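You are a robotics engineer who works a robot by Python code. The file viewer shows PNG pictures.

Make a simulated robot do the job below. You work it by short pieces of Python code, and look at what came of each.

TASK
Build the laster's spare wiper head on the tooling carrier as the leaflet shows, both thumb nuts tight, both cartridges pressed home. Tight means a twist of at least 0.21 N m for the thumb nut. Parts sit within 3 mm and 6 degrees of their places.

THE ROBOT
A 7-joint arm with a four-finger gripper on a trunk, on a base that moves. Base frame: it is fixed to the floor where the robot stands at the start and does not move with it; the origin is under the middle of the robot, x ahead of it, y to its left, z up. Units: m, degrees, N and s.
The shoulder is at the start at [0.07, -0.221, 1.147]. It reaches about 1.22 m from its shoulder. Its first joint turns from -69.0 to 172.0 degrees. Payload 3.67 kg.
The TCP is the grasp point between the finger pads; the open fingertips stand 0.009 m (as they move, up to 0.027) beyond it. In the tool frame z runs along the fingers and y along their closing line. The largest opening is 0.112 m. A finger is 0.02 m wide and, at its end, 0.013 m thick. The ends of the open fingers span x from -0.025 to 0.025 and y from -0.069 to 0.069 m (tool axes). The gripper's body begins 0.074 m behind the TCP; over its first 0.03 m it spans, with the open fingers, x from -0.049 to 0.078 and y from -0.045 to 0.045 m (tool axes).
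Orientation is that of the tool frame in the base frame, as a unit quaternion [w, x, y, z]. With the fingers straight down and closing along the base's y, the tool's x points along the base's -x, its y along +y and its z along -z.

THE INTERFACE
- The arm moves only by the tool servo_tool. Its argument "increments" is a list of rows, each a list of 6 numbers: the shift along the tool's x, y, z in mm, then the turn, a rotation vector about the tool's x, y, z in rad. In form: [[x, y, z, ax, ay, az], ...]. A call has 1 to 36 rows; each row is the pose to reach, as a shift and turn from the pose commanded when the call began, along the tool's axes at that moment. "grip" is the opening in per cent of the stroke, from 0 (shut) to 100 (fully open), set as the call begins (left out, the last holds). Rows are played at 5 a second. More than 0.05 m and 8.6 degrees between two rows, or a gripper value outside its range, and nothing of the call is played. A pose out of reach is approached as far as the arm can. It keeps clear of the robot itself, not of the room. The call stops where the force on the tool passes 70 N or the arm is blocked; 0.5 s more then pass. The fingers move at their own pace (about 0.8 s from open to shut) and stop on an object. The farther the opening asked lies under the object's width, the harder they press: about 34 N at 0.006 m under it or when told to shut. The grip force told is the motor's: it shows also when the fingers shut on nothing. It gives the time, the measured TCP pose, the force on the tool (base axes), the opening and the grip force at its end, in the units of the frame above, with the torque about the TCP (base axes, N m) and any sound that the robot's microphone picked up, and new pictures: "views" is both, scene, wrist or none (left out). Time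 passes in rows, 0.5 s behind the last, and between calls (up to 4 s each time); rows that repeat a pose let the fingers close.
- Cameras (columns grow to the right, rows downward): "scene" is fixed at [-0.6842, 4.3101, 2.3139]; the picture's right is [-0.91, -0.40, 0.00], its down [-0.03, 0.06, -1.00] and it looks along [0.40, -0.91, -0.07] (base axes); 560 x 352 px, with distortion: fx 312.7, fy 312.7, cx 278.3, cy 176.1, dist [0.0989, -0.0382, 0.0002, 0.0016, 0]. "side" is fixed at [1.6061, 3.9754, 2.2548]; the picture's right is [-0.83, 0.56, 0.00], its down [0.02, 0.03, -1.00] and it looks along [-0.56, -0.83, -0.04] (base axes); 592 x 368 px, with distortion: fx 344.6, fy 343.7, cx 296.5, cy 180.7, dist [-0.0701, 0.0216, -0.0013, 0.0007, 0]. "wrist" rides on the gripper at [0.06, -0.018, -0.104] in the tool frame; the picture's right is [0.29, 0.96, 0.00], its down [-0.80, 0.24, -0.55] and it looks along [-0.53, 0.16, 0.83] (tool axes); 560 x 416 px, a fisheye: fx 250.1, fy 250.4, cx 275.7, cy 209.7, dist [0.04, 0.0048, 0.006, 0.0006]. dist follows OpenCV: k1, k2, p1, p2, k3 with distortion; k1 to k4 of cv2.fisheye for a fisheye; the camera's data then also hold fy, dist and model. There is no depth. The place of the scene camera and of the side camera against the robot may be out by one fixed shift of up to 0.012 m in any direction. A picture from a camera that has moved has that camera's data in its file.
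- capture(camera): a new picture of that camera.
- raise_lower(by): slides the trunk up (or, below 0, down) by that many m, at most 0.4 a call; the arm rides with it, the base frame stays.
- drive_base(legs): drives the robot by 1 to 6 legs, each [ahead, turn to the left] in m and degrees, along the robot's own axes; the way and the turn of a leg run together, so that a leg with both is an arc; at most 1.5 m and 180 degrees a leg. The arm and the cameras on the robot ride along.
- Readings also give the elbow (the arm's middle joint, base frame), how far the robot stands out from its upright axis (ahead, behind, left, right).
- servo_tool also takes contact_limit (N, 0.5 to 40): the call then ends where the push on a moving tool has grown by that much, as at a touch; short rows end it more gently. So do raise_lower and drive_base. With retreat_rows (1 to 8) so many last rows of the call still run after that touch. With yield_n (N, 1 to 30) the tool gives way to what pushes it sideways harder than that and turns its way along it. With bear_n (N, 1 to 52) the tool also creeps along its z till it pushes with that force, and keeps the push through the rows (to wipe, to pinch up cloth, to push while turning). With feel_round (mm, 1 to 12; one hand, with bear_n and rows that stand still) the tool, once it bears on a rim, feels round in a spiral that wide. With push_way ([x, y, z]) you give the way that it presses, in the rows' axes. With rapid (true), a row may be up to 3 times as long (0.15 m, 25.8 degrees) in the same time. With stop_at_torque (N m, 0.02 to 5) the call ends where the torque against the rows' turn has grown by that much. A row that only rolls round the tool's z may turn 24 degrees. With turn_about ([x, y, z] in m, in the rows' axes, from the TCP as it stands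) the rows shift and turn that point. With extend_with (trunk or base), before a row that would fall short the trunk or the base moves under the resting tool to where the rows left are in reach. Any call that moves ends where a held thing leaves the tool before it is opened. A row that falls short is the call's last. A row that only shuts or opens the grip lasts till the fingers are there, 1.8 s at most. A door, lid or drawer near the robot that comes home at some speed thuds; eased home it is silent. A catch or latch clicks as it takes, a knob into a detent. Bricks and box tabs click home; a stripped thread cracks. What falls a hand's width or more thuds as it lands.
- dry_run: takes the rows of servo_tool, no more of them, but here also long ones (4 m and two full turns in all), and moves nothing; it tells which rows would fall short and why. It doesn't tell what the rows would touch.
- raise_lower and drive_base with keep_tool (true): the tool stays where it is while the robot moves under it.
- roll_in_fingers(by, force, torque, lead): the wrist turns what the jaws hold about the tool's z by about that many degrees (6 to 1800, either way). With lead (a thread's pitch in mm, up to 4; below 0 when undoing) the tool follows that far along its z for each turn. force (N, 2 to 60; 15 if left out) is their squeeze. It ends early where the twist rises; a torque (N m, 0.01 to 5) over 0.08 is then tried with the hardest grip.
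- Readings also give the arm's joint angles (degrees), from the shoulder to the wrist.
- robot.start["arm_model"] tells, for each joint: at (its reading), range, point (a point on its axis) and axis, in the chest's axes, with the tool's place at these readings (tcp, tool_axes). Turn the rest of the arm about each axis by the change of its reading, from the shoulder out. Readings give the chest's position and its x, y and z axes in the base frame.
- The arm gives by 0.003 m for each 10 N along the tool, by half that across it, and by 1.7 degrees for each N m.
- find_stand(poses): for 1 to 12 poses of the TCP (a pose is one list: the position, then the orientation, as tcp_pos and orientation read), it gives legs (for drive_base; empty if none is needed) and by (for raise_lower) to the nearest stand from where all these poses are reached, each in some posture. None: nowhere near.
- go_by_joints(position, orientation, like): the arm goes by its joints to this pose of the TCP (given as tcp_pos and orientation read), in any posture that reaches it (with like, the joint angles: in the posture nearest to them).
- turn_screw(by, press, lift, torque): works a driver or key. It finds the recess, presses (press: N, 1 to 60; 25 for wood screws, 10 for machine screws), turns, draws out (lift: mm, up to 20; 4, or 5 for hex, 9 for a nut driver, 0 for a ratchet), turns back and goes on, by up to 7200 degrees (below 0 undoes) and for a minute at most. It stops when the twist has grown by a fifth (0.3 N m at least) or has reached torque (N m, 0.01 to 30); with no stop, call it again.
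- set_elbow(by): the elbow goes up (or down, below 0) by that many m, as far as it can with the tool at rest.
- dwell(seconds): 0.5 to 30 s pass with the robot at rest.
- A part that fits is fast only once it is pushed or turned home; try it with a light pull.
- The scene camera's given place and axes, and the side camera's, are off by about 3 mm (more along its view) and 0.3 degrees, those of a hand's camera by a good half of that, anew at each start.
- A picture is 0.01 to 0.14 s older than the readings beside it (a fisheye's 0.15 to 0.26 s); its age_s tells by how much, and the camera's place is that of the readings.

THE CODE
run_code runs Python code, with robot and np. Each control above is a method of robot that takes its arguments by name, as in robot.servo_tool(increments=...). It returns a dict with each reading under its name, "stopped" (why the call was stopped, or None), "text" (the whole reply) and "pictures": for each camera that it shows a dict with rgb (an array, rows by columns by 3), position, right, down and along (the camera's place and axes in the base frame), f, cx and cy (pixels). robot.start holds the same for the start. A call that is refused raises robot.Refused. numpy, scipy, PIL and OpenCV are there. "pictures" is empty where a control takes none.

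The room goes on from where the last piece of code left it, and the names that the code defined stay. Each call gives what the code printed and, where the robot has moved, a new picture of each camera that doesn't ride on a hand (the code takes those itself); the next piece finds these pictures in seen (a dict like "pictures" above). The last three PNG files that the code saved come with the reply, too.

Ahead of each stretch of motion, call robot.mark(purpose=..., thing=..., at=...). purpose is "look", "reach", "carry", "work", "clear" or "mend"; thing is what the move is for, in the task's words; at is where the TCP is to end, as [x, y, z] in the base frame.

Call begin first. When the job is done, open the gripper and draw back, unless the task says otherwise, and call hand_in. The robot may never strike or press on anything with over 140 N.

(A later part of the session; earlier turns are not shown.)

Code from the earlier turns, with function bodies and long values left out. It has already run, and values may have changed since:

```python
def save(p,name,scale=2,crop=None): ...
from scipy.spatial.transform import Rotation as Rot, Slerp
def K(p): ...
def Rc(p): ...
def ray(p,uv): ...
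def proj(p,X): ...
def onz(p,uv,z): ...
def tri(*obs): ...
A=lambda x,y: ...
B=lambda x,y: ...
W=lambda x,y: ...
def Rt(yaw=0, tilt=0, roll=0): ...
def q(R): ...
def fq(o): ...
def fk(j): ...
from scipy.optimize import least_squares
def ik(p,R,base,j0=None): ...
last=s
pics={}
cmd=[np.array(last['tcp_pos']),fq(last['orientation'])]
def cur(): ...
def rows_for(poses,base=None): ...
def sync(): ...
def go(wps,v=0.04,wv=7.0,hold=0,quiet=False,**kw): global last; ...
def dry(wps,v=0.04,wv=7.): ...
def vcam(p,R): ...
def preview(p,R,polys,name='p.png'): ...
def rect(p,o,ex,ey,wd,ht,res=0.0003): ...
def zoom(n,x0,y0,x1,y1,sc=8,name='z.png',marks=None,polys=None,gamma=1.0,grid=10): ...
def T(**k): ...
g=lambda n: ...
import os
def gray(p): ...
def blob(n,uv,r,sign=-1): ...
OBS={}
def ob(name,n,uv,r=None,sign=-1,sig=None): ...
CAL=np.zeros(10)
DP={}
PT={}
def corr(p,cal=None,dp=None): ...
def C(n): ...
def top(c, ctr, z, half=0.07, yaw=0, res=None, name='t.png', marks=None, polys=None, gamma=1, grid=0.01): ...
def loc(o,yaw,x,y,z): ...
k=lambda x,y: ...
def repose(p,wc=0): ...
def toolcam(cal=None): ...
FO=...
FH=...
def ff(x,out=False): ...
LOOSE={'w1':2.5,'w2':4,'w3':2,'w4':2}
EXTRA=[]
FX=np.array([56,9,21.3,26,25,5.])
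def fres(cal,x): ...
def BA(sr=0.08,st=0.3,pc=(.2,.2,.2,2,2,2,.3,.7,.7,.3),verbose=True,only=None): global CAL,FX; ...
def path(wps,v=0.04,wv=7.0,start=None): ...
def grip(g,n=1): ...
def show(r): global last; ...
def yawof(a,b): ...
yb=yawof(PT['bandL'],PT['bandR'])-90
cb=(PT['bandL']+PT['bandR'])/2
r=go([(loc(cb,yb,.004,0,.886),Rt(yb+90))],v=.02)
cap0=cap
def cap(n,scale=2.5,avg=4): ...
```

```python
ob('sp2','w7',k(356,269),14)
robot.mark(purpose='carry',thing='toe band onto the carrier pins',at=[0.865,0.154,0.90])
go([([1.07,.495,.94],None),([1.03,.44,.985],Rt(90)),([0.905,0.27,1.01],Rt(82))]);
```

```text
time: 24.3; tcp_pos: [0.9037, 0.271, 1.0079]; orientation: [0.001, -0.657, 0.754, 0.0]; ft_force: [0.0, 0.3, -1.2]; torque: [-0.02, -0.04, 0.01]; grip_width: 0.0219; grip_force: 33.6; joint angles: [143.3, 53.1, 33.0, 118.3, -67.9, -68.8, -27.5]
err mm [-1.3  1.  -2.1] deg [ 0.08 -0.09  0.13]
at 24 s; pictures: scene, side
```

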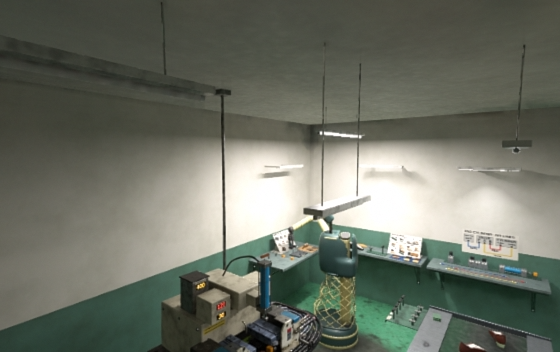

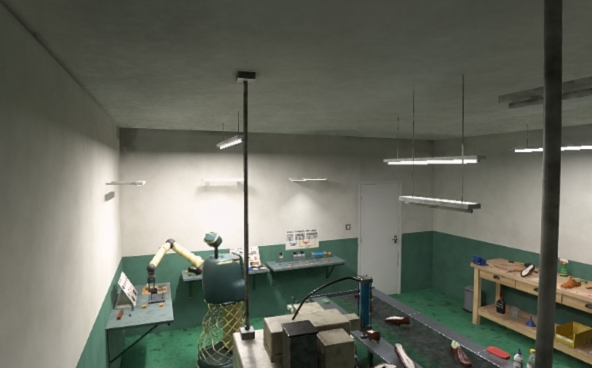

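```python
cap('w8');
```

```text
at 24 s; pictures: w.png
```

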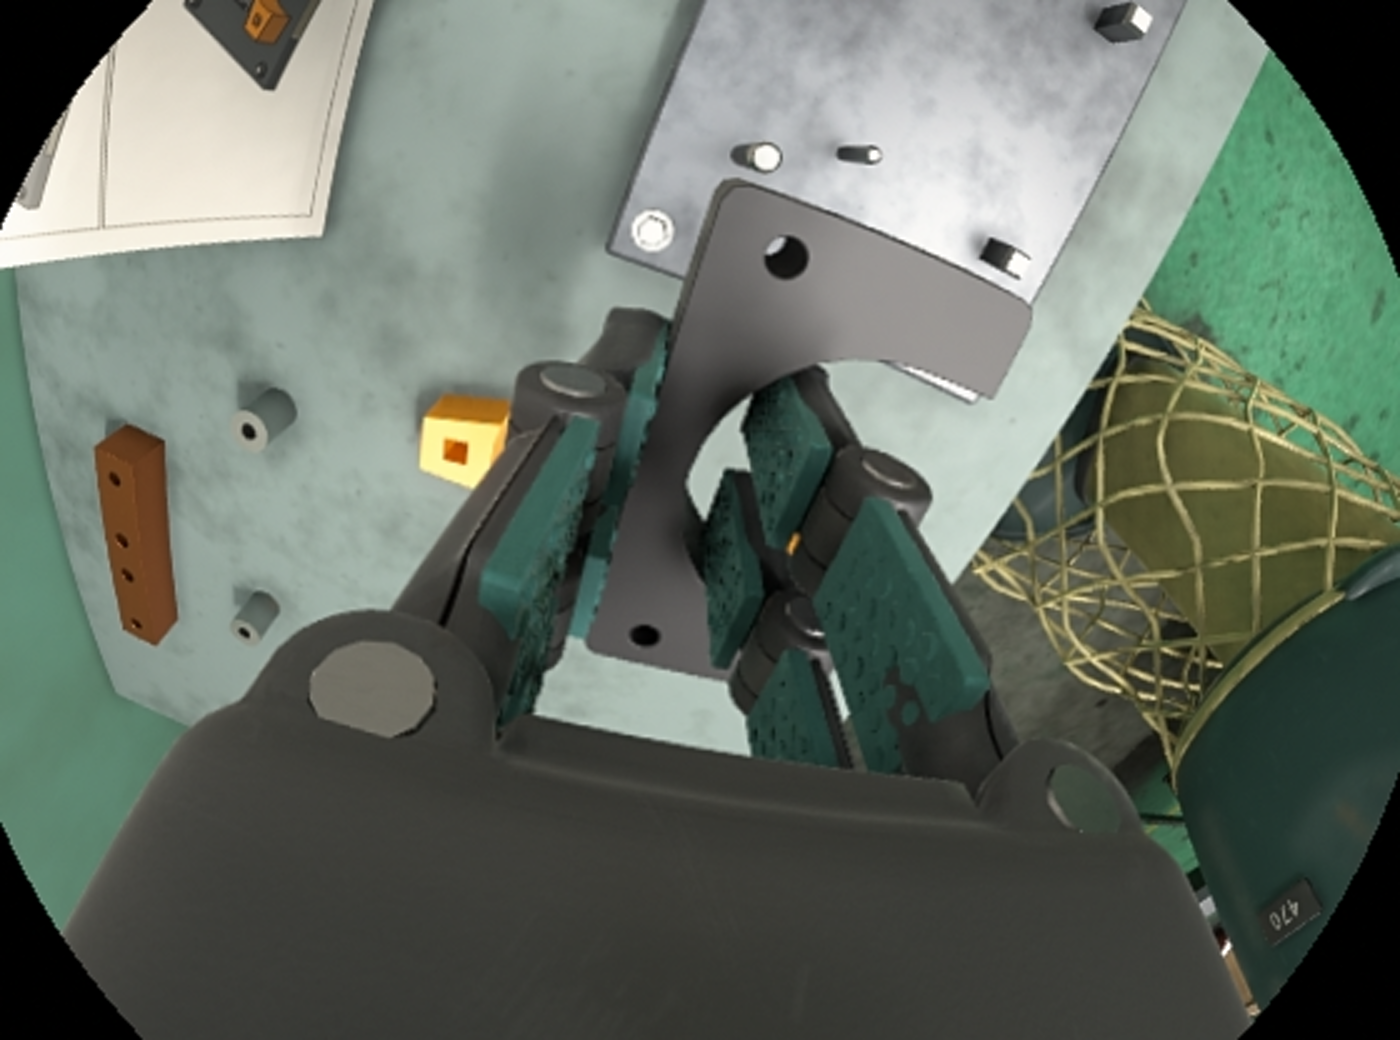

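```python
zoom('w8',235,45,425,125,8,'a.png')
go([([0.865,0.205,0.995],Rt(79)),([0.858,0.195,0.965],Rt(78))]);
```

```text
time: 25.8; tcp_pos: [0.8581, 0.1958, 0.9637]; orientation: [0.003, -0.63, 0.777, -0.002]; ft_force: [0.2, 0.0, -2.0]; torque: [0.0, -0.01, 0.01]; grip_width: 0.0219; grip_force: 34.0; joint angles: [149.4, 64.4, 24.4, 124.3, -76.4, -70.6, -25.0]
err mm [ 0.1  0.8 -1.3] deg [ 0.04 -0.41  0.07]
at 26 s; pictures: scene, side, a.png
```

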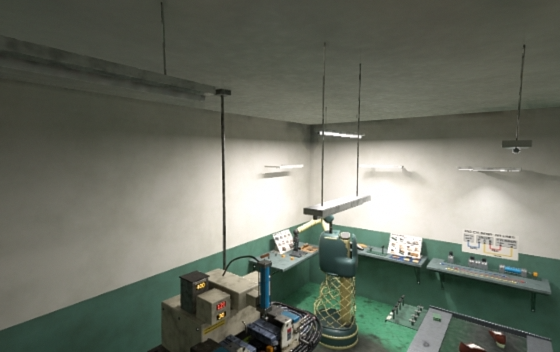

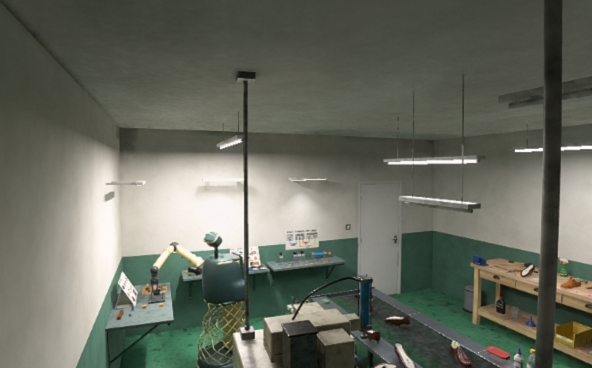

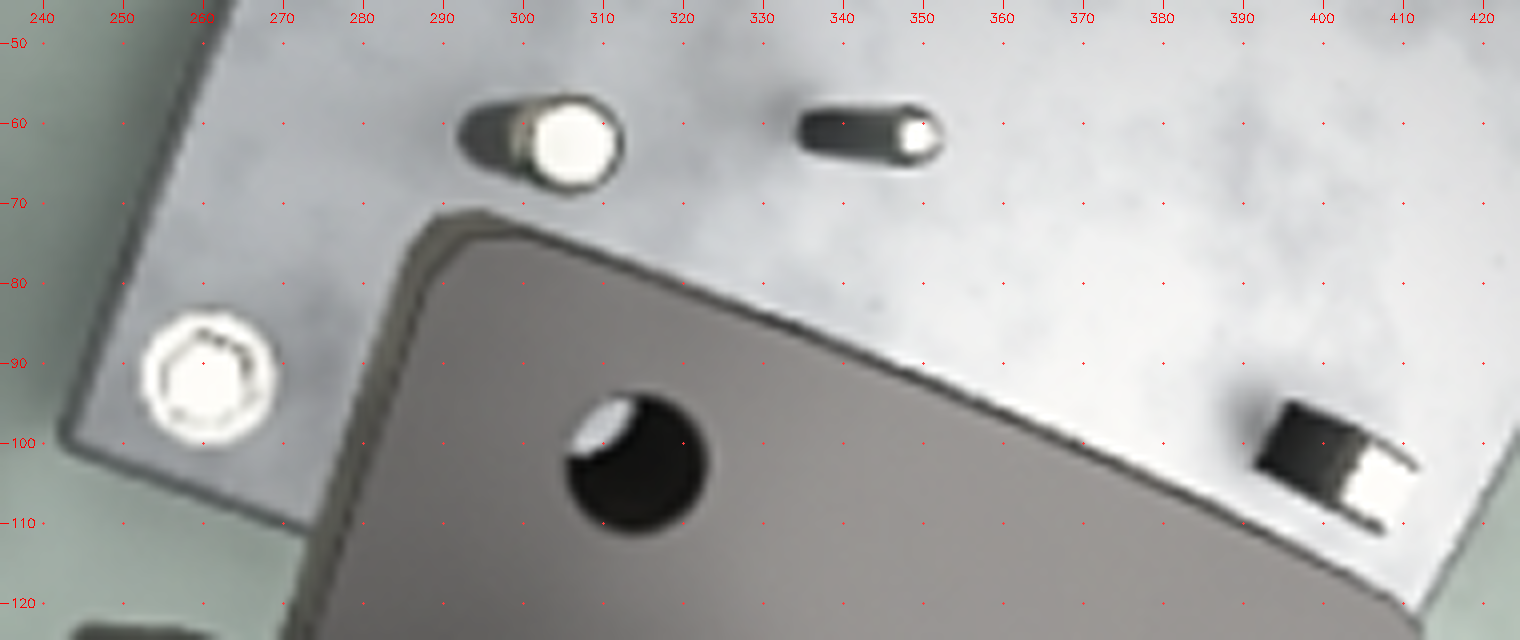

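```python
cap('w9');
```

```text
at 26 s; pictures: w.png
```

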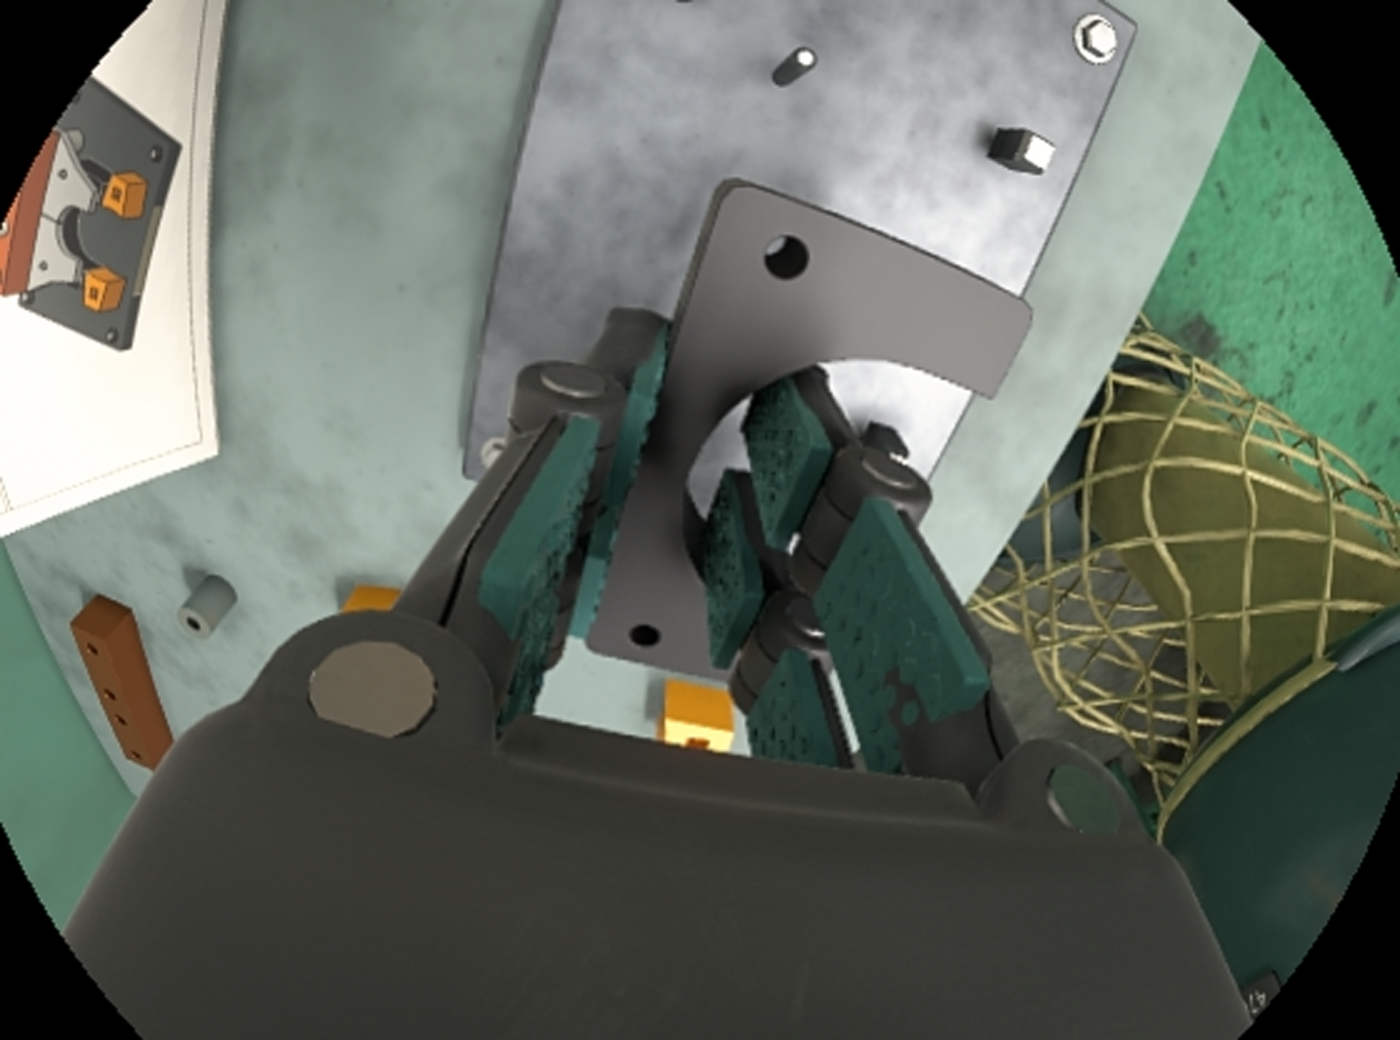

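```python
zoom('w9',295,0,465,85,9,'a.png');zoom('w8',425,0,485,30,12,'b.png');zoom('w9',0,20,100,160,8,'c.png');
for n in('w7','w8','w9'):
    p=pics[n];print(n,((p['raw']['position']-p['position'])*1000).round(1),np.degrees(Rot.from_matrix(Rc(p['raw'])@Rc(p).T).as_rotvec()).round(2))
```

```text
w7 [-0.2 -2.1  0.1] [-0.02  0.01  0.05]
w8 [-0.4 -1.5  0.4] [-0.07 -0.02  0.08]
w9 [-0.1 -1.5  1.2] [ 0.03  0.16 -0.16]
at 26 s; pictures: a.png, b.png, c.png
```

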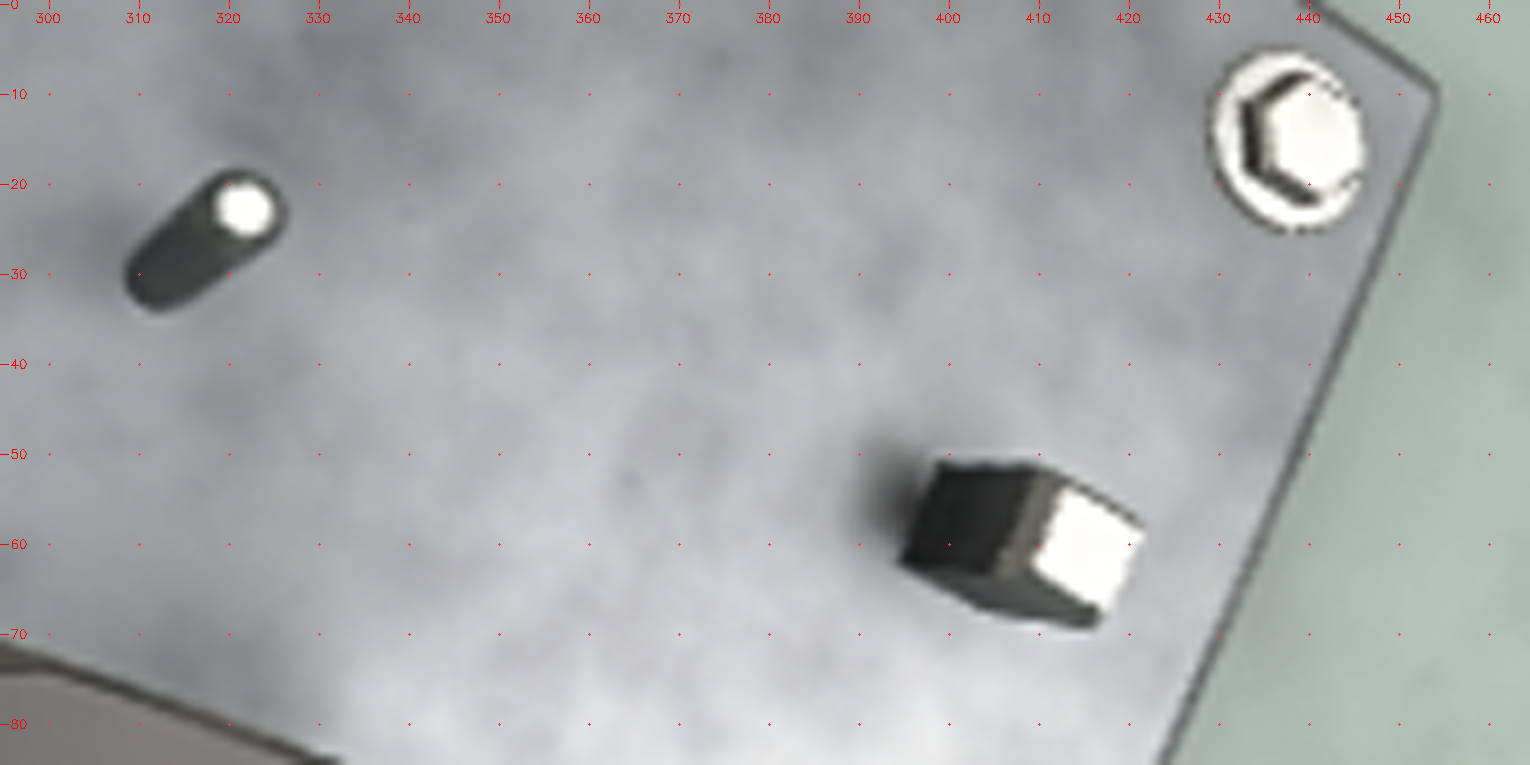

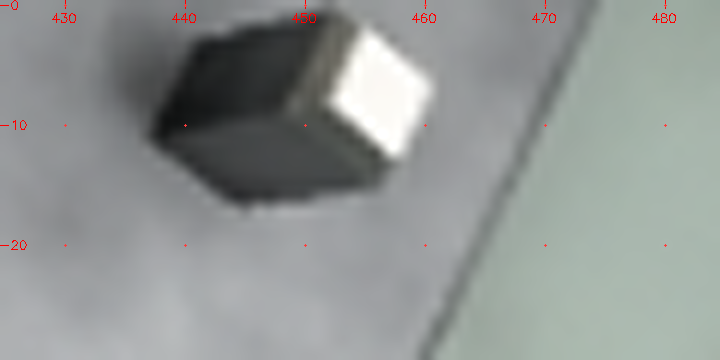

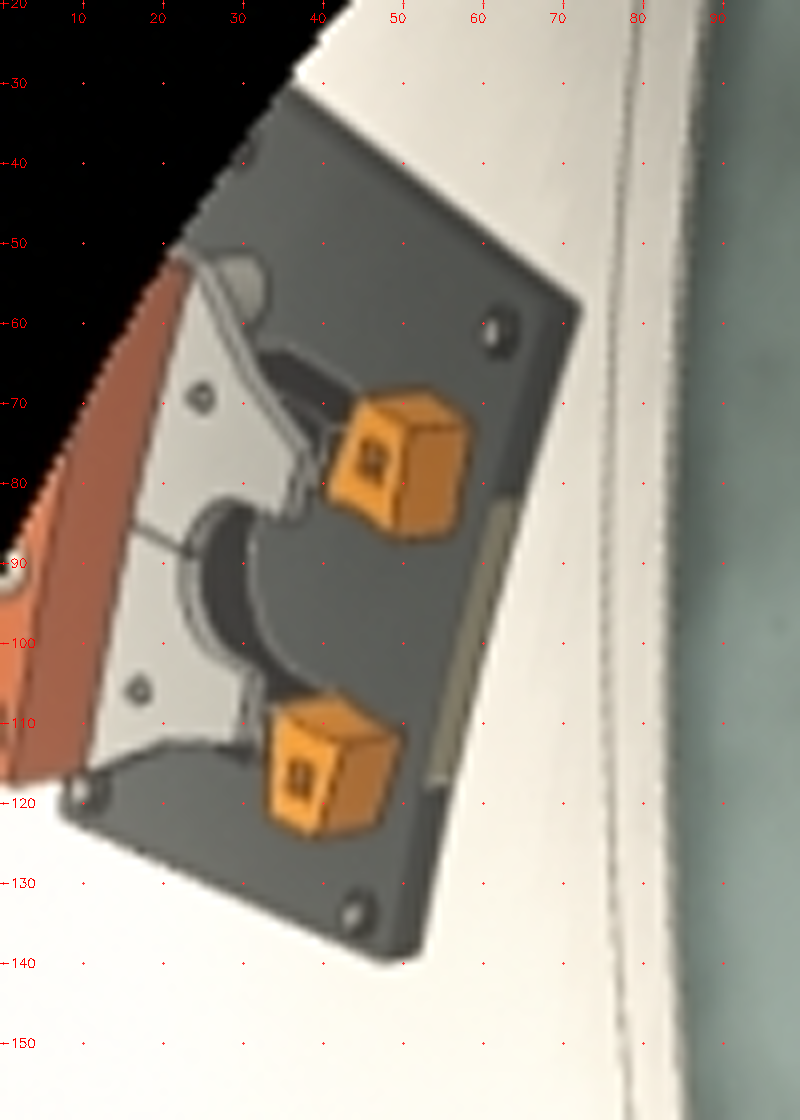

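```python
def pred(n,names): return {a:proj(C(n),PT[a]).round(1) for a in names}
ob('pinR','w9',(321.7,22.7),sig=.2);ob('postR','w9',(415.3,60.4),sig=.3);ob('postR','w8',(456.2,7.4),sig=.3)
ob('pinRb','w9',(312.3,30.1));ob('pinRb','w2',(226,70.7));ob('pinRb','w0',(180.5,239.8));
ob('pinL','w8',(349.2,61.7),sig=.2);ob('pinLb','w8',(337.4,61.2));ob('pinLb','w2',(280.2,93.6));ob('pinLb','w0',(216.6,255))
ob('studL','w8',(306.5,62.6),sig=.2);ob('studLb','w8',(296,61.6));ob('studLb','w2',(280,112.7));ob('studLb','w0',(217.7,266.4))
ob('postL','w8',(406.8,105.3));ob('washRL','w8',(260.7,91.9),sig=.25);ob('washRL','w2',(294.7,129.4));ob('washRL','w0',(229,276))
ob('washFR','w9',(437.8,15.3),sig=.3);ob('washFR','w2',(208,7));ob('washFR','w0',(168.2,202.5))
ob('washFL','w2',(339.9,67.7));ob('washFL','w0',(252.8,239.8));ob('washRR','w2',(186.8,86.3));ob('studRb','w2',(210.6,84.2));ob('studRb','w0',(170.8,246.7))
ob('leafBL','w8',k(323,236));ob('leafBL','w9',k(218,454))
ob('sp1','w8',k(248,431),5);ob('sp1','w9',k(193,622));ob('sp2','w8',k(244,632));ob('bar1','w8',k(114,479),4.5);ob('bar1','w9',k(92,649));ob('padB','w8',k(455.5,452))
for a in('cRL','cFL'):
    for n in list(pics): OBS.pop((a,n),None)
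def sym(D):
    prs=[(a+'L'+b,a+'R'+b) for a,b in(('pin',''),('pin','b'),('stud',''),('stud','b'),('post',''),('washF',''),('washR','')) if a+'L'+b in D and a+'R'+b in D]
    dv=np.array([D[a]-D[b] for a,b in prs]);m=np.array([(D[a]+D[b])/2 for a,b in prs])
    ey=dv.sum(0)*[1,1,0];ey/=np.linalg.norm(ey);ex=np.array([ey[1],-ey[0],0])
    o=[dv@ex,dv[:,2],(m-m.mean(0))@ey]
    for a in('pinL','pinR','studL','studR'):
        if a in D and a+'b' in D: o.append((D[a]-D[a+'b'])[:2])
    o.append([D['pinLb'][2]-D['studLb'][2],D['washFR'][2]-D['washRL'][2],(np.linalg.norm(D['pinL']-D['pinR'])-np.linalg.norm(D['bandL']-D['bandR'])),D['bandL'][2]-D['bandR'][2],D['sp1'][2]-D['sp2'][2],D['padA'][2]-D['padB'][2],D['bar1'][2]-D['bar4'][2]])
    return np.concatenate(o)/0.03
EXTRA[:]=[sym]
for wc in(1,0.5,0):
    for p in pics.values(): repose(p,wc)
    print(wc);BA(sr=.1,st=.5,verbose=wc==0)
```

```text
1
cost 3356 dof 155
CAL [ 0.01  0.01  0.1  -1.02  2.34  1.97  0.02 -0.03  0.32 -0.08] +- [0.12 0.12 0.06 0.31 0.23 0.61 0.19 0.55 0.55 0.17]
0.5
cost 2361 dof 155
CAL [ 0.01  0.    0.09 -0.99  2.32  1.99  0.02 -0.01  0.33 -0.08] +- [0.12 0.12 0.06 0.3  0.23 0.6  0.18 0.55 0.54 0.15]
0
cost 1442 dof 155
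CAL [ 0.01  0.01  0.08 -0.93  2.34  2.    0.01 -0.02  0.33 -0.08] +- [0.12 0.12 0.06 0.31 0.23 0.6  0.19 0.55 0.54 0.15]
w1 [-0.2  -0.18  0.1   0.13 -0.12  0.17] rms 0.04
w2 [ 0.15  0.38  0.12 -0.57  0.59  0.14] rms 0.32
w3 [-0.06 -0.04 -0.03  0.41 -0.37 -0.31] rms 0.24
w0 [-0.04 -0.05 -0.    0.19 -0.13  0.28] rms 0.36
w4 [-0.16  0.06  0.02 -0.55 -0.04  0.16] rms 0.06
w5 [-0.01  0.08  0.03 -0.13 -0.03 -0.35] rms 0.1
w6 [ 0.08 -0.02 -0.1   0.22  0.09  0.51] rms 0.16
w7 [-0.06  0.07  0.   -0.52 -1.03 -0.48] rms 0.05
w8 [-0.12 -0.17  0.23  0.48 -0.99 -0.49] rms 1.46
w9 [-0.08  0.02  0.08  0.21 -0.27 -0.49] rms 1.56
padB [0.9959 0.3409 0.8757] [0.7 0.7 0.9]
padA [0.8376 0.3902 0.8757] [0.8 0.6 0.9]
sp1 [1.1046 0.3426 0.8763] [0.5 0.5 0.9]
sp2 [1.1489 0.4852 0.8763] [0.5 0.5 0.9]
bandR [1.0751 0.4584 0.8756] [0.4 0.4 0.8]
bandL [1.0685 0.5508 0.8756] [0.4 0.5 0.8]
bar1 [1.2124 0.3812 0.8781] [0.8 0.5 1. ]
bar4 [1.2485 0.5002 0.8781] [0.9 0.6 1. ]
bar2 [1.2261 0.4265 0.878 ] [1.3 0.6 1.3]
tabFL [0.8089 0.7596 0.8527] [2.6 4.9 4.1]
tabRL [1.3782 0.6484 0.8461] [3.8 2.2 2.6]
postR [0.7694 0.1163 0.886 ] [0.8 0.7 1.7]
postL [0.7926 0.2209 0.886 ] [0.9 0.6 1.7]
pinL [0.8613 0.1983 0.9056] [0.7 0.5 1.3]
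studL [0.8946 0.2072 0.9478] [0.5 0.4 1.1]
pinR [0.8389 0.1084 0.9056] [0.5 0.5 1.3]
wLh [ 0.7674 -0.0763  0.8702] [2.6 4.7 6.3]
nutL [ 0.86   -0.1077  0.8694] [5.5 7.2 8.5]
nutR [ 0.8653 -0.1704  0.8708] [6.5 9.8 9.7]
leafBL [1.0674 0.2548 0.8531] [0.7 0.6 1.1]
leafBR [ 0.9751 -0.1516  0.8579] [7.4 8.  9.3]
bar3 [1.2353 0.4553 0.8776] [1.3 0.5 1.4]
pinRb [0.8389 0.1085 0.8694] [0.5 0.5 1.1]
pinLb [0.8588 0.1983 0.8694] [0.5 0.5 1.1]
studLb [0.8946 0.2071 0.8694] [0.5 0.4 1.1]
washRL [0.9228 0.2397 0.871 ] [0.5 0.5 1.2]
washFR [0.7432 0.0746 0.871 ] [0.7 0.7 1.2]
washFL [0.7863 0.2698 0.871 ] [0.8 0.6 1.2]
studRb [0.8704 0.0852 0.8694] [0.8 0.7 1.1]
at 26 s; pictures: none, as the robot has not moved
```

```python
import scipy.optimize as so
class _R: pass
def least_squares(f,x,jac=None,**kw):
    if not callable(jac): return so.least_squares(f,x,**kw)
    x=np.array(x,float)
    for it in range(9):
        r=f(x);J=jac(x);w=np.ones(len(r)) if it<2 else (1+(r/2)**2)**-.35
        dx=np.linalg.solve((J*w[:,None]).T@(J*w[:,None]),-(J*w[:,None]).T@(r*w));x=x+dx
        if it>3 and abs(dx).max()<.02: break
    o=_R();o.x=x;o.fun=f(x);o.jac=J*w[:,None];o.cost=((o.fun*w)**2).sum()/2;return o
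for wc in(1,0.5,0):
    for p in pics.values(): repose(p,wc)
    print(wc);BA(sr=.1,st=.5,verbose=wc==0)
def resid(th=.6):
    for (a,n),(u,sg) in OBS.items():
        if a in PT and n in DP:
            e=proj(C(n),PT[a])-u
            if np.abs(e).max()>th: print('res',a,n,e.round(1))
resid()
```

```text
1
cost 70 dof 155
CAL [ 0.02 -0.03  0.08 -0.95  2.32  2.13  0.02 -0.23 -0.09 -0.1 ] +- [0.11 0.12 0.05 0.27 0.22 0.58 0.18 0.54 0.52 0.14]
0.5
cost 59 dof 155
CAL [ 0.01 -0.03  0.08 -0.92  2.28  2.21  0.03 -0.31 -0.1  -0.1 ] +- [0.11 0.12 0.05 0.27 0.22 0.57 0.18 0.54 0.52 0.14]
0
cost 58 dof 155
CAL [-0.   -0.04  0.1  -0.87  2.24  2.28  0.04 -0.4  -0.09 -0.1 ] +- [0.11 0.12 0.05 0.27 0.22 0.57 0.18 0.55 0.52 0.14]
w1 [-0.08 -0.1  -0.01 -0.09  0.04  0.62] rms 0.03
w2 [ 0.2   0.45 -0.   -1.32  1.62  0.3 ] rms 0.16
w3 [-0.01  0.02 -0.02  0.32 -0.06 -0.49] rms 0.17
w0 [-0.01  0.    0.05  0.05  0.02  0.05] rms 0.33
w4 [-0.06  0.06 -0.01 -0.61 -0.14 -0.21] rms 0.06
w5 [ 0.01  0.04  0.02 -0.08  0.12 -0.42] rms 0.06
w6 [ 0.09 -0.04 -0.12  0.38  0.41  1.06] rms 0.05
w7 [-0.05  0.03 -0.01 -0.29 -0.59 -0.31] rms 0.03
w8 [-0.02 -0.08  0.07  0.4  -0.34  0.37] rms 0.2
w9 [ 0.03  0.03 -0.   -0.26  0.24 -0.31] rms 0.15
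padB [0.9958 0.342  0.8762] [0.7 0.7 0.9]
padA [0.8373 0.391  0.8762] [0.8 0.5 0.9]
sp1 [1.1046 0.3436 0.8765] [0.5 0.4 0.8]
sp2 [1.149  0.4857 0.8765] [0.5 0.4 0.8]
bandR [1.0752 0.4591 0.8761] [0.4 0.4 0.7]
bandL [1.0686 0.551  0.8761] [0.4 0.5 0.7]
bar1 [1.2121 0.382  0.8786] [0.7 0.5 0.9]
bar4 [1.2485 0.5006 0.8786] [0.9 0.6 0.9]
bar2 [1.226  0.427  0.8784] [1.3 0.6 1.3]
tabFL [0.8096 0.7608 0.854 ] [2.5 4.8 4. ]
tabRL [1.3777 0.6487 0.8474] [3.7 2.1 2.5]
postR [0.7668 0.1185 0.8905] [0.5 0.5 0.9]
postL [0.7894 0.2222 0.8905] [0.5 0.5 0.9]
pinL [0.8582 0.2    0.9087] [0.4 0.4 0.9]
studL [0.8947 0.2084 0.9478] [0.4 0.4 0.9]
pinR [0.8386 0.11   0.9087] [0.4 0.5 0.9]
wLh [ 0.7666 -0.0758  0.8686] [2.5 4.6 6.1]
nutL [ 0.8601 -0.1082  0.8669] [5.4 7.1 8.3]
nutR [ 0.8655 -0.1714  0.8681] [6.4 9.7 9.5]
leafBL [1.0673 0.2558 0.8531] [0.7 0.5 1.1]
leafBR [ 0.98   -0.1564  0.8507] [7.4 7.9 9.2]
bar3 [1.2354 0.4557 0.8779] [1.2 0.5 1.3]
pinRb [0.8386 0.11   0.8693] [0.4 0.5 1. ]
pinLb [0.8582 0.2    0.8693] [0.4 0.4 1. ]
studLb [0.8947 0.2084 0.8693] [0.4 0.4 1. ]
washRL [0.9225 0.2412 0.8699] [0.4 0.4 0.9]
washFR [0.7431 0.0757 0.8699] [0.6 0.6 0.9]
washFL [0.7857 0.271  0.8699] [0.6 0.5 0.9]
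studRb [0.8683 0.0872 0.8693] [0.5 0.5 1. ]
res pinL w0 [-0.6  1.1]
at 26 s; pictures: none, as the robot has not moved
```

```python
def carrier():
    global YC,CC
    YC=yawof(PT['pinL'],PT['pinR'])-90;CC=(PT['pinL']+PT['pinR'])/2
    print('carrier',round(YC,2),CC)
carrier()
tc=toolcam()
hR=onz(tc,blob('w7',k(786,257),13),.010);hL=onz(tc,blob('w9',k(645,635),9),.010);print(hR,hL,np.linalg.norm(hR-hL),blob('w7',k(645,635),9),blob('w9',k(645,635),9))
def fitpose(hs,ts,z):
    # tool pose (fingers down) that puts tool points hs over world points ts
    hs=np.array(hs);ts=np.array(ts);h0=Rt(0).apply(hs)
    y=yawof(ts[1],ts[0])-yawof(h0[1],h0[0]);y=(y+180)%360-180
    p=ts.mean(0)-Rt(y).apply(hs.mean(0));p[2]=z;return p,y
p,y=fitpose([hR,hL],[PT['pinR'],PT['pinL']],.950);print(p,y)
go([(p-[0,.0008,0],Rt(y))],v=.03);
```

```text
carrier -12.31 [0.8484 0.155  0.9087]
[0.0462 0.0041 0.01  ] [-0.0466  0.0029  0.01  ] 0.09277286360029849 [257.5703 253.8299] [257.5515 253.7607]
[0.8518 0.1541 0.95  ] 78.46569434898731
time: 27.2; tcp_pos: [0.8508, 0.155, 0.9508]; orientation: [0.0, -0.633, 0.774, 0.001]; ft_force: [0.5, 0.1, 0.2]; torque: [-0.03, 0.01, -0.03]; grip_width: 0.0219; grip_force: 33.9; joint angles: [152.6, 70.3, 20.9, 123.9, -79.5, -74.0, -29.1]
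err mm [-1.   1.7  0.8] deg [0.09 0.07 0.09]
at 27 s; pictures: scene, side
```

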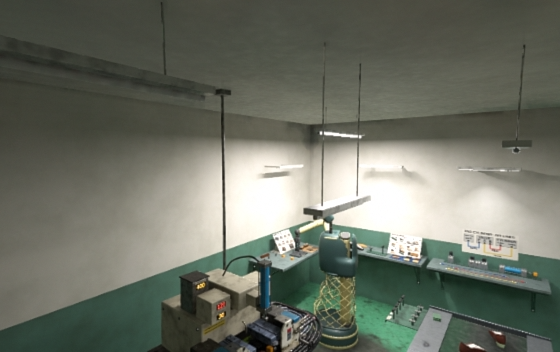

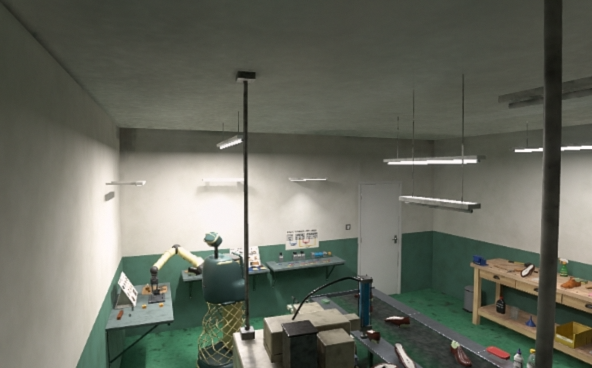

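```python
cap('w10');zoom('w10',240,20,470,135,6,'z.png',marks=[PT[a] for a in('studRb','postR','washFR','pinR','pinRb')]);
```

```text
at 27 s; pictures: w.png, z.png
```

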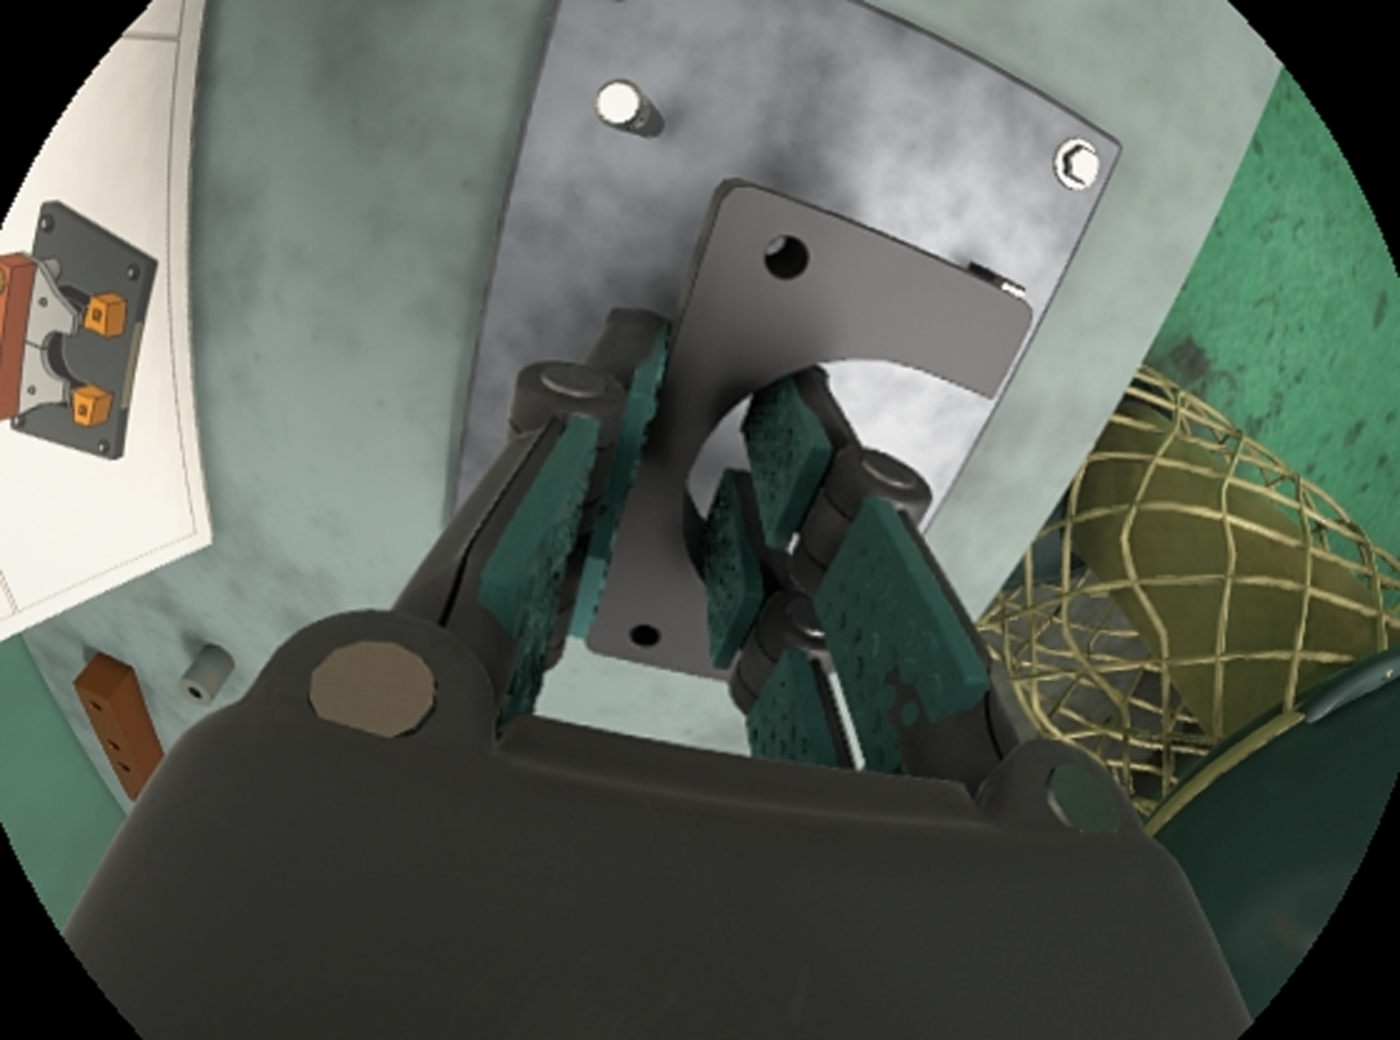

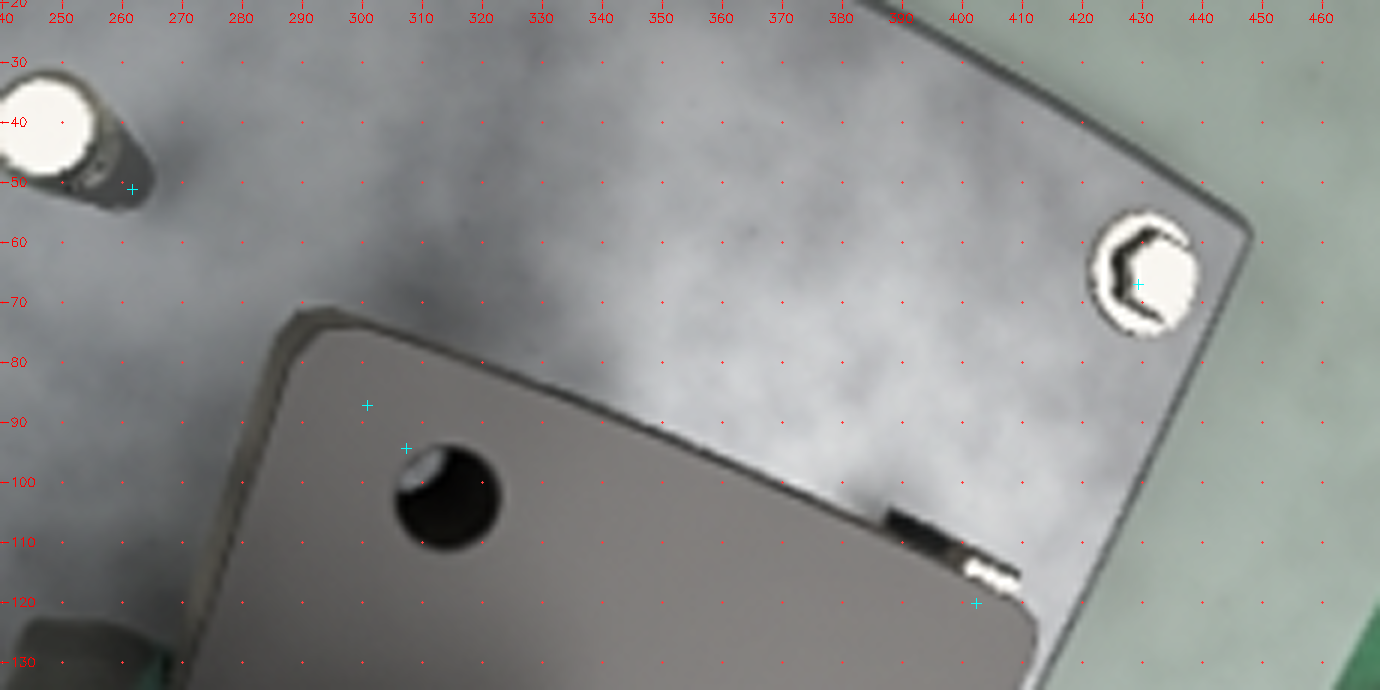

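```python
ob('studR','w10',(247.2,40.7),11,1);ob('washFR','w10',(430.6,65.3),sig=.3);ob('studRb','w10',(260.2,49.3));ob('leafBL','w10',k(212.5,544));ob('sp1','w10',k(196,691));ob('bar1','w10',k(96,706))
print(OBS[('studR','w10')])
BA(sr=.1,st=.6,only=['pin','stud','post']);resid();carrier()
def truepose(n):
    c=C(n);t=toolcam();R=Rot.from_matrix(Rc(c)@Rc(t).T);return c['position']-R.apply(t['position']),R
def heldw(n,hs): p,R=truepose(n);return p+R.apply(hs)
tc=toolcam();hR=onz(tc,blob('w7',k(786,257),13),.0095);hL=onz(tc,blob('w9',k(645,635),9),.0095)
print((heldw('w10',[hR+[0,0,.026],hL+[0,0,.026]])-[PT['pinR'],PT['pinL']])*1000)
print(truepose('w10')[0],cmd[0])
```

```text
(array([246.6992,  40.7365]), 0.2)
cost 63 dof 171
CAL [ 0.02 -0.06  0.09 -0.9   2.36  2.28  0.02 -0.3  -0.08 -0.08] +- [0.11 0.12 0.05 0.25 0.21 0.57 0.16 0.54 0.51 0.14]
w8 [-0.01 -0.04  0.06  0.24 -0.4   0.59] rms 0.2
w9 [ 0.03  0.05 -0.   -0.5   0.29 -0.08] rms 0.14
w10 [-0.04 -0.09  0.01  0.45 -0.05 -0.7 ] rms 0.32
postR [0.7666 0.1185 0.8908] [0.5 0.5 0.9]
postL [0.7892 0.2222 0.8908] [0.5 0.4 0.9]
pinL [0.858  0.2    0.9089] [0.4 0.4 0.9]
studL [0.8945 0.2083 0.9484] [0.4 0.4 0.9]
pinR [0.8383 0.11   0.9089] [0.4 0.4 0.9]
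studR [0.868  0.0872 0.9484] [0.4 0.4 0.9]
pinRb [0.8383 0.11   0.8695] [0.4 0.4 1. ]
pinLb [0.858  0.2    0.8695] [0.4 0.4 1. ]
studLb [0.8945 0.2083 0.8695] [0.4 0.4 1. ]
studRb [0.868  0.0872 0.8695] [0.4 0.4 1. ]
res pinL w0 [-0.6  1.1]
res studL w2 [-0.1  0.7]
res studRb w10 [-0.8 -0.2]
carrier -12.33 [0.8481 0.155  0.9089]
[[-0.0698  0.4128  5.5611]
 [-0.1777  0.6638  5.6492]]
[0.8514 0.1549 0.9501] [0.8518 0.1533 0.95  ]
at 27 s; pictures: none, as the robot has not moved
```

```python
p=cmd[0]+[.0001,-.0005,0]
r=go([([p[0],p[1],.947],None),([p[0],p[1],.903],None)],v=.005,contact_limit=8)
```

```text
time: 30.4; tcp_pos: [0.8532, 0.1546, 0.9056]; orientation: [0.0, -0.633, 0.774, 0.0]; ft_force: [0.4, 0.4, -1.8]; torque: [-0.02, -0.01, -0.01]; grip_width: 0.0219; grip_force: 34.2; joint angles: [147.9, 69.7, 20.2, 123.8, -82.7, -69.6, -28.1]; stopped in row 12: the force on the tool changed by as much as was asked; the commanded pose now lies on the row's line, as far along as the tool got
at 30 s; pictures: scene, side
```

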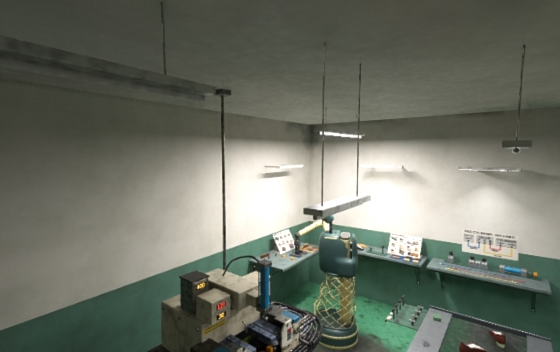

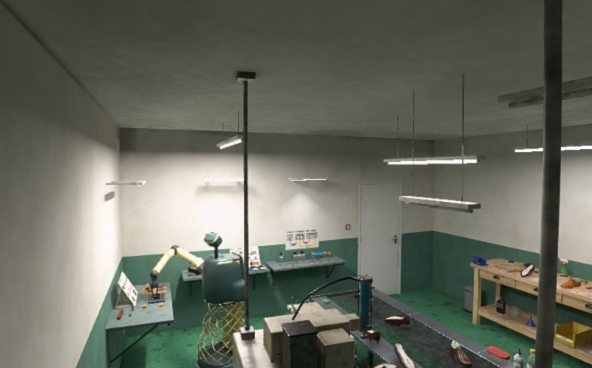

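```python
cap('w11');save(pics['w11'],'a.png',2)
top('w2',PT['padA'],.8762,.035,0,name='b.png');top('w8',PT['padB'],.8762,.035,0,name='c.png');os.remove('w.png')
```

```text
at 30 s; pictures: a.png, b.png, c.png
```

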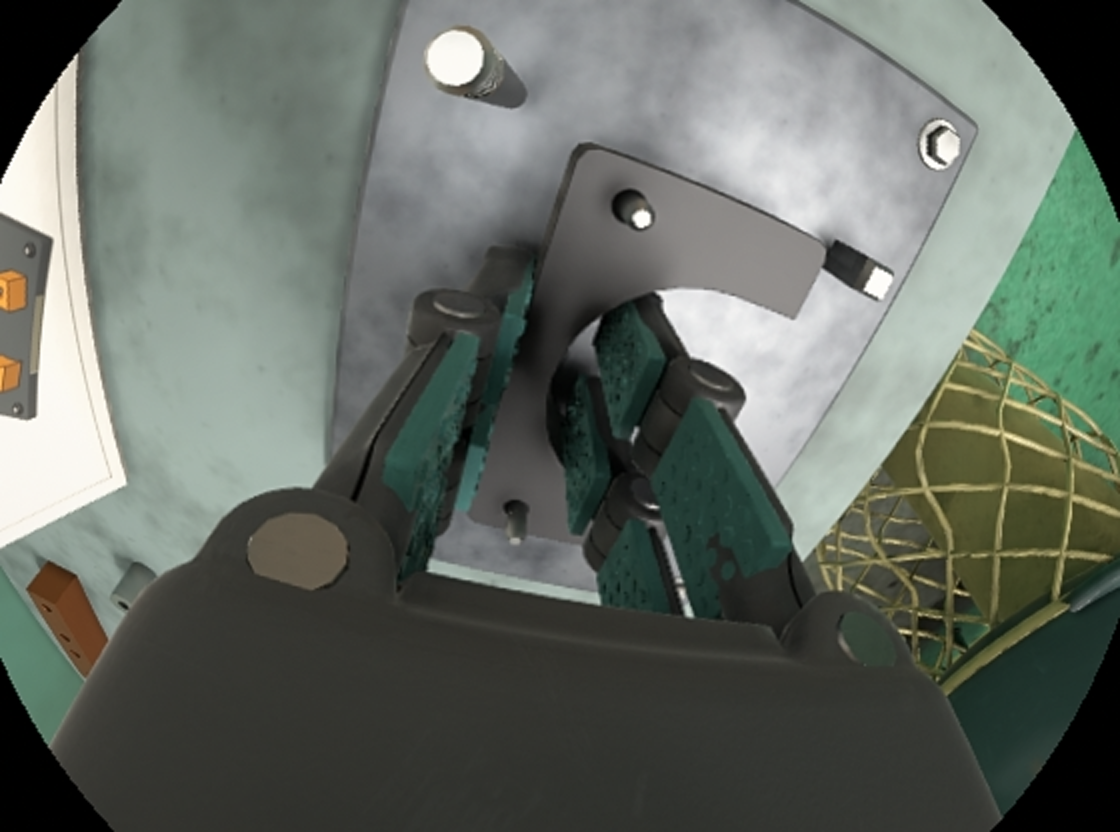

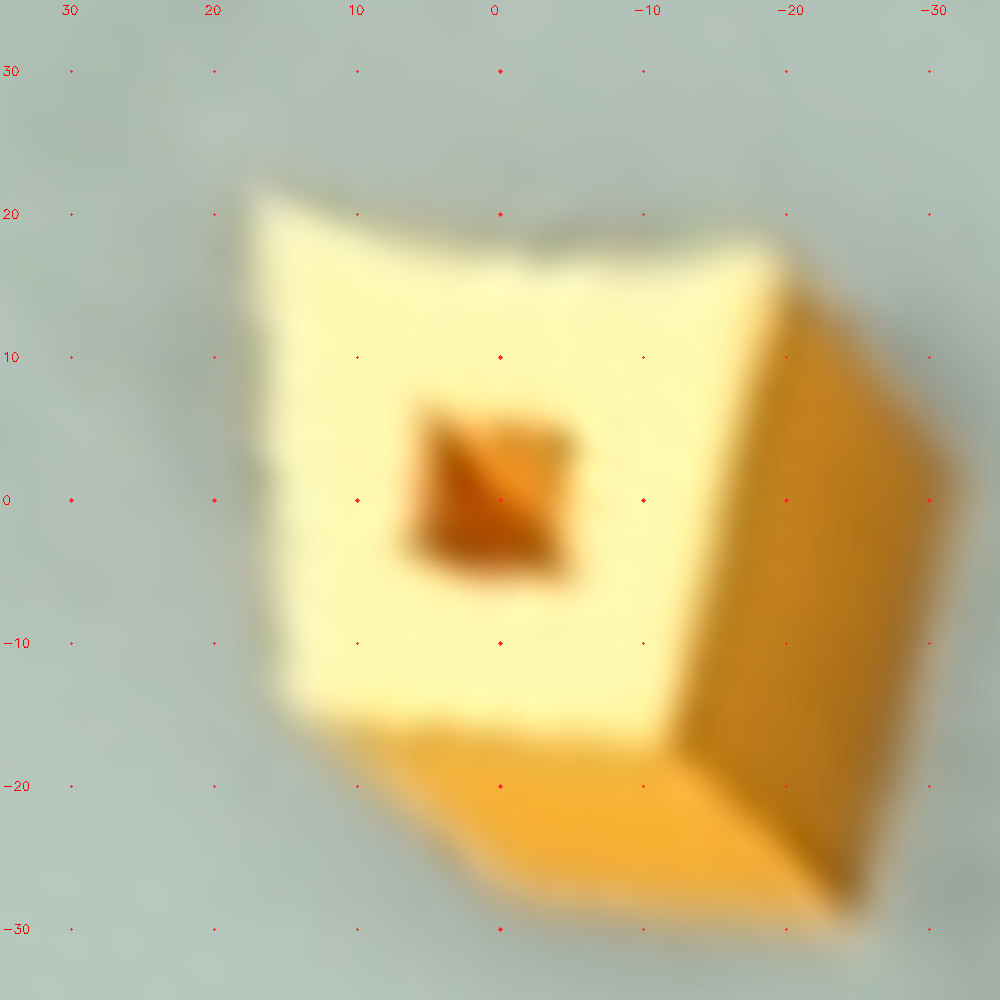

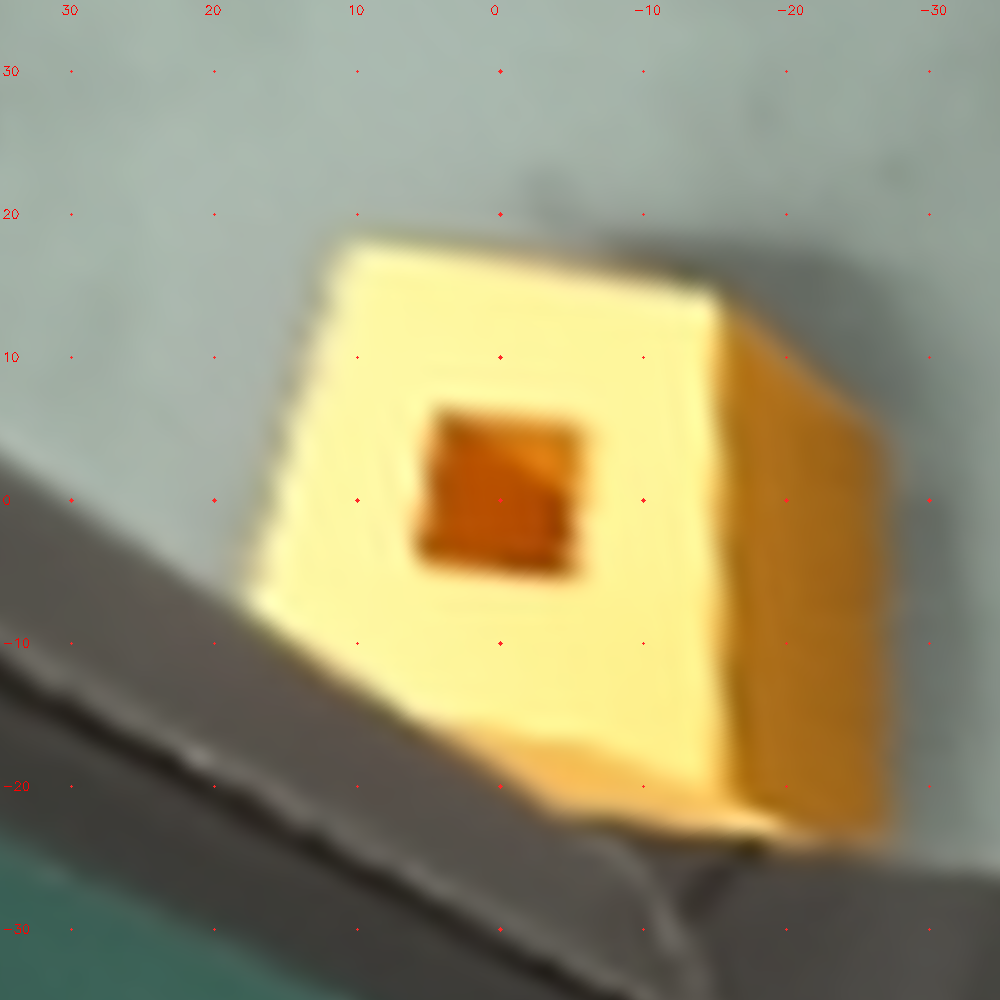

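```python
robot.mark(purpose='clear',thing='toe band',at=[0.852,0.155,0.99])
grip(50)
yA=-5.5;pA=loc(PT['padA'],yA,.00175,-.005,.886)
robot.mark(purpose='reach',thing='side pad (orange, step 3)',at=list(pA))
go([([.852,.155,.96],None),([.845,.18,.995],None),([.838,.33,.98],Rt(yA+90)),(pA+[0,0,.035],None)]);
```

```text
time: 31.2; tcp_pos: [0.8505, 0.1538, 0.9051]; orientation: [0.0, -0.633, 0.774, 0.0]; ft_force: [0.8, -0.1, 0.0]; mean force: [0.32, 0.11, -0.33]; torque: [-0.02, 0.01, -0.02]; grip_width: 0.0561; grip_force: 0.2; joint angles: [148.0, 69.9, 20.1, 123.9, -82.8, -69.6, -28.0]
time: 33.9; tcp_pos: [0.8354, 0.3868, 0.9213]; orientation: [0.002, -0.671, 0.742, 0.001]; ft_force: [-0.3, -0.5, -0.6]; torque: [-0.02, -0.03, -0.03]; grip_width: 0.0561; grip_force: 0.1; joint angles: [133.6, 42.1, 36.2, 127.1, -74.6, -55.8, -10.0]
err mm [-3.   1.   0.3] deg [ 0.24 -0.09 -0.25]
at 34 s; pictures: scene, side
```

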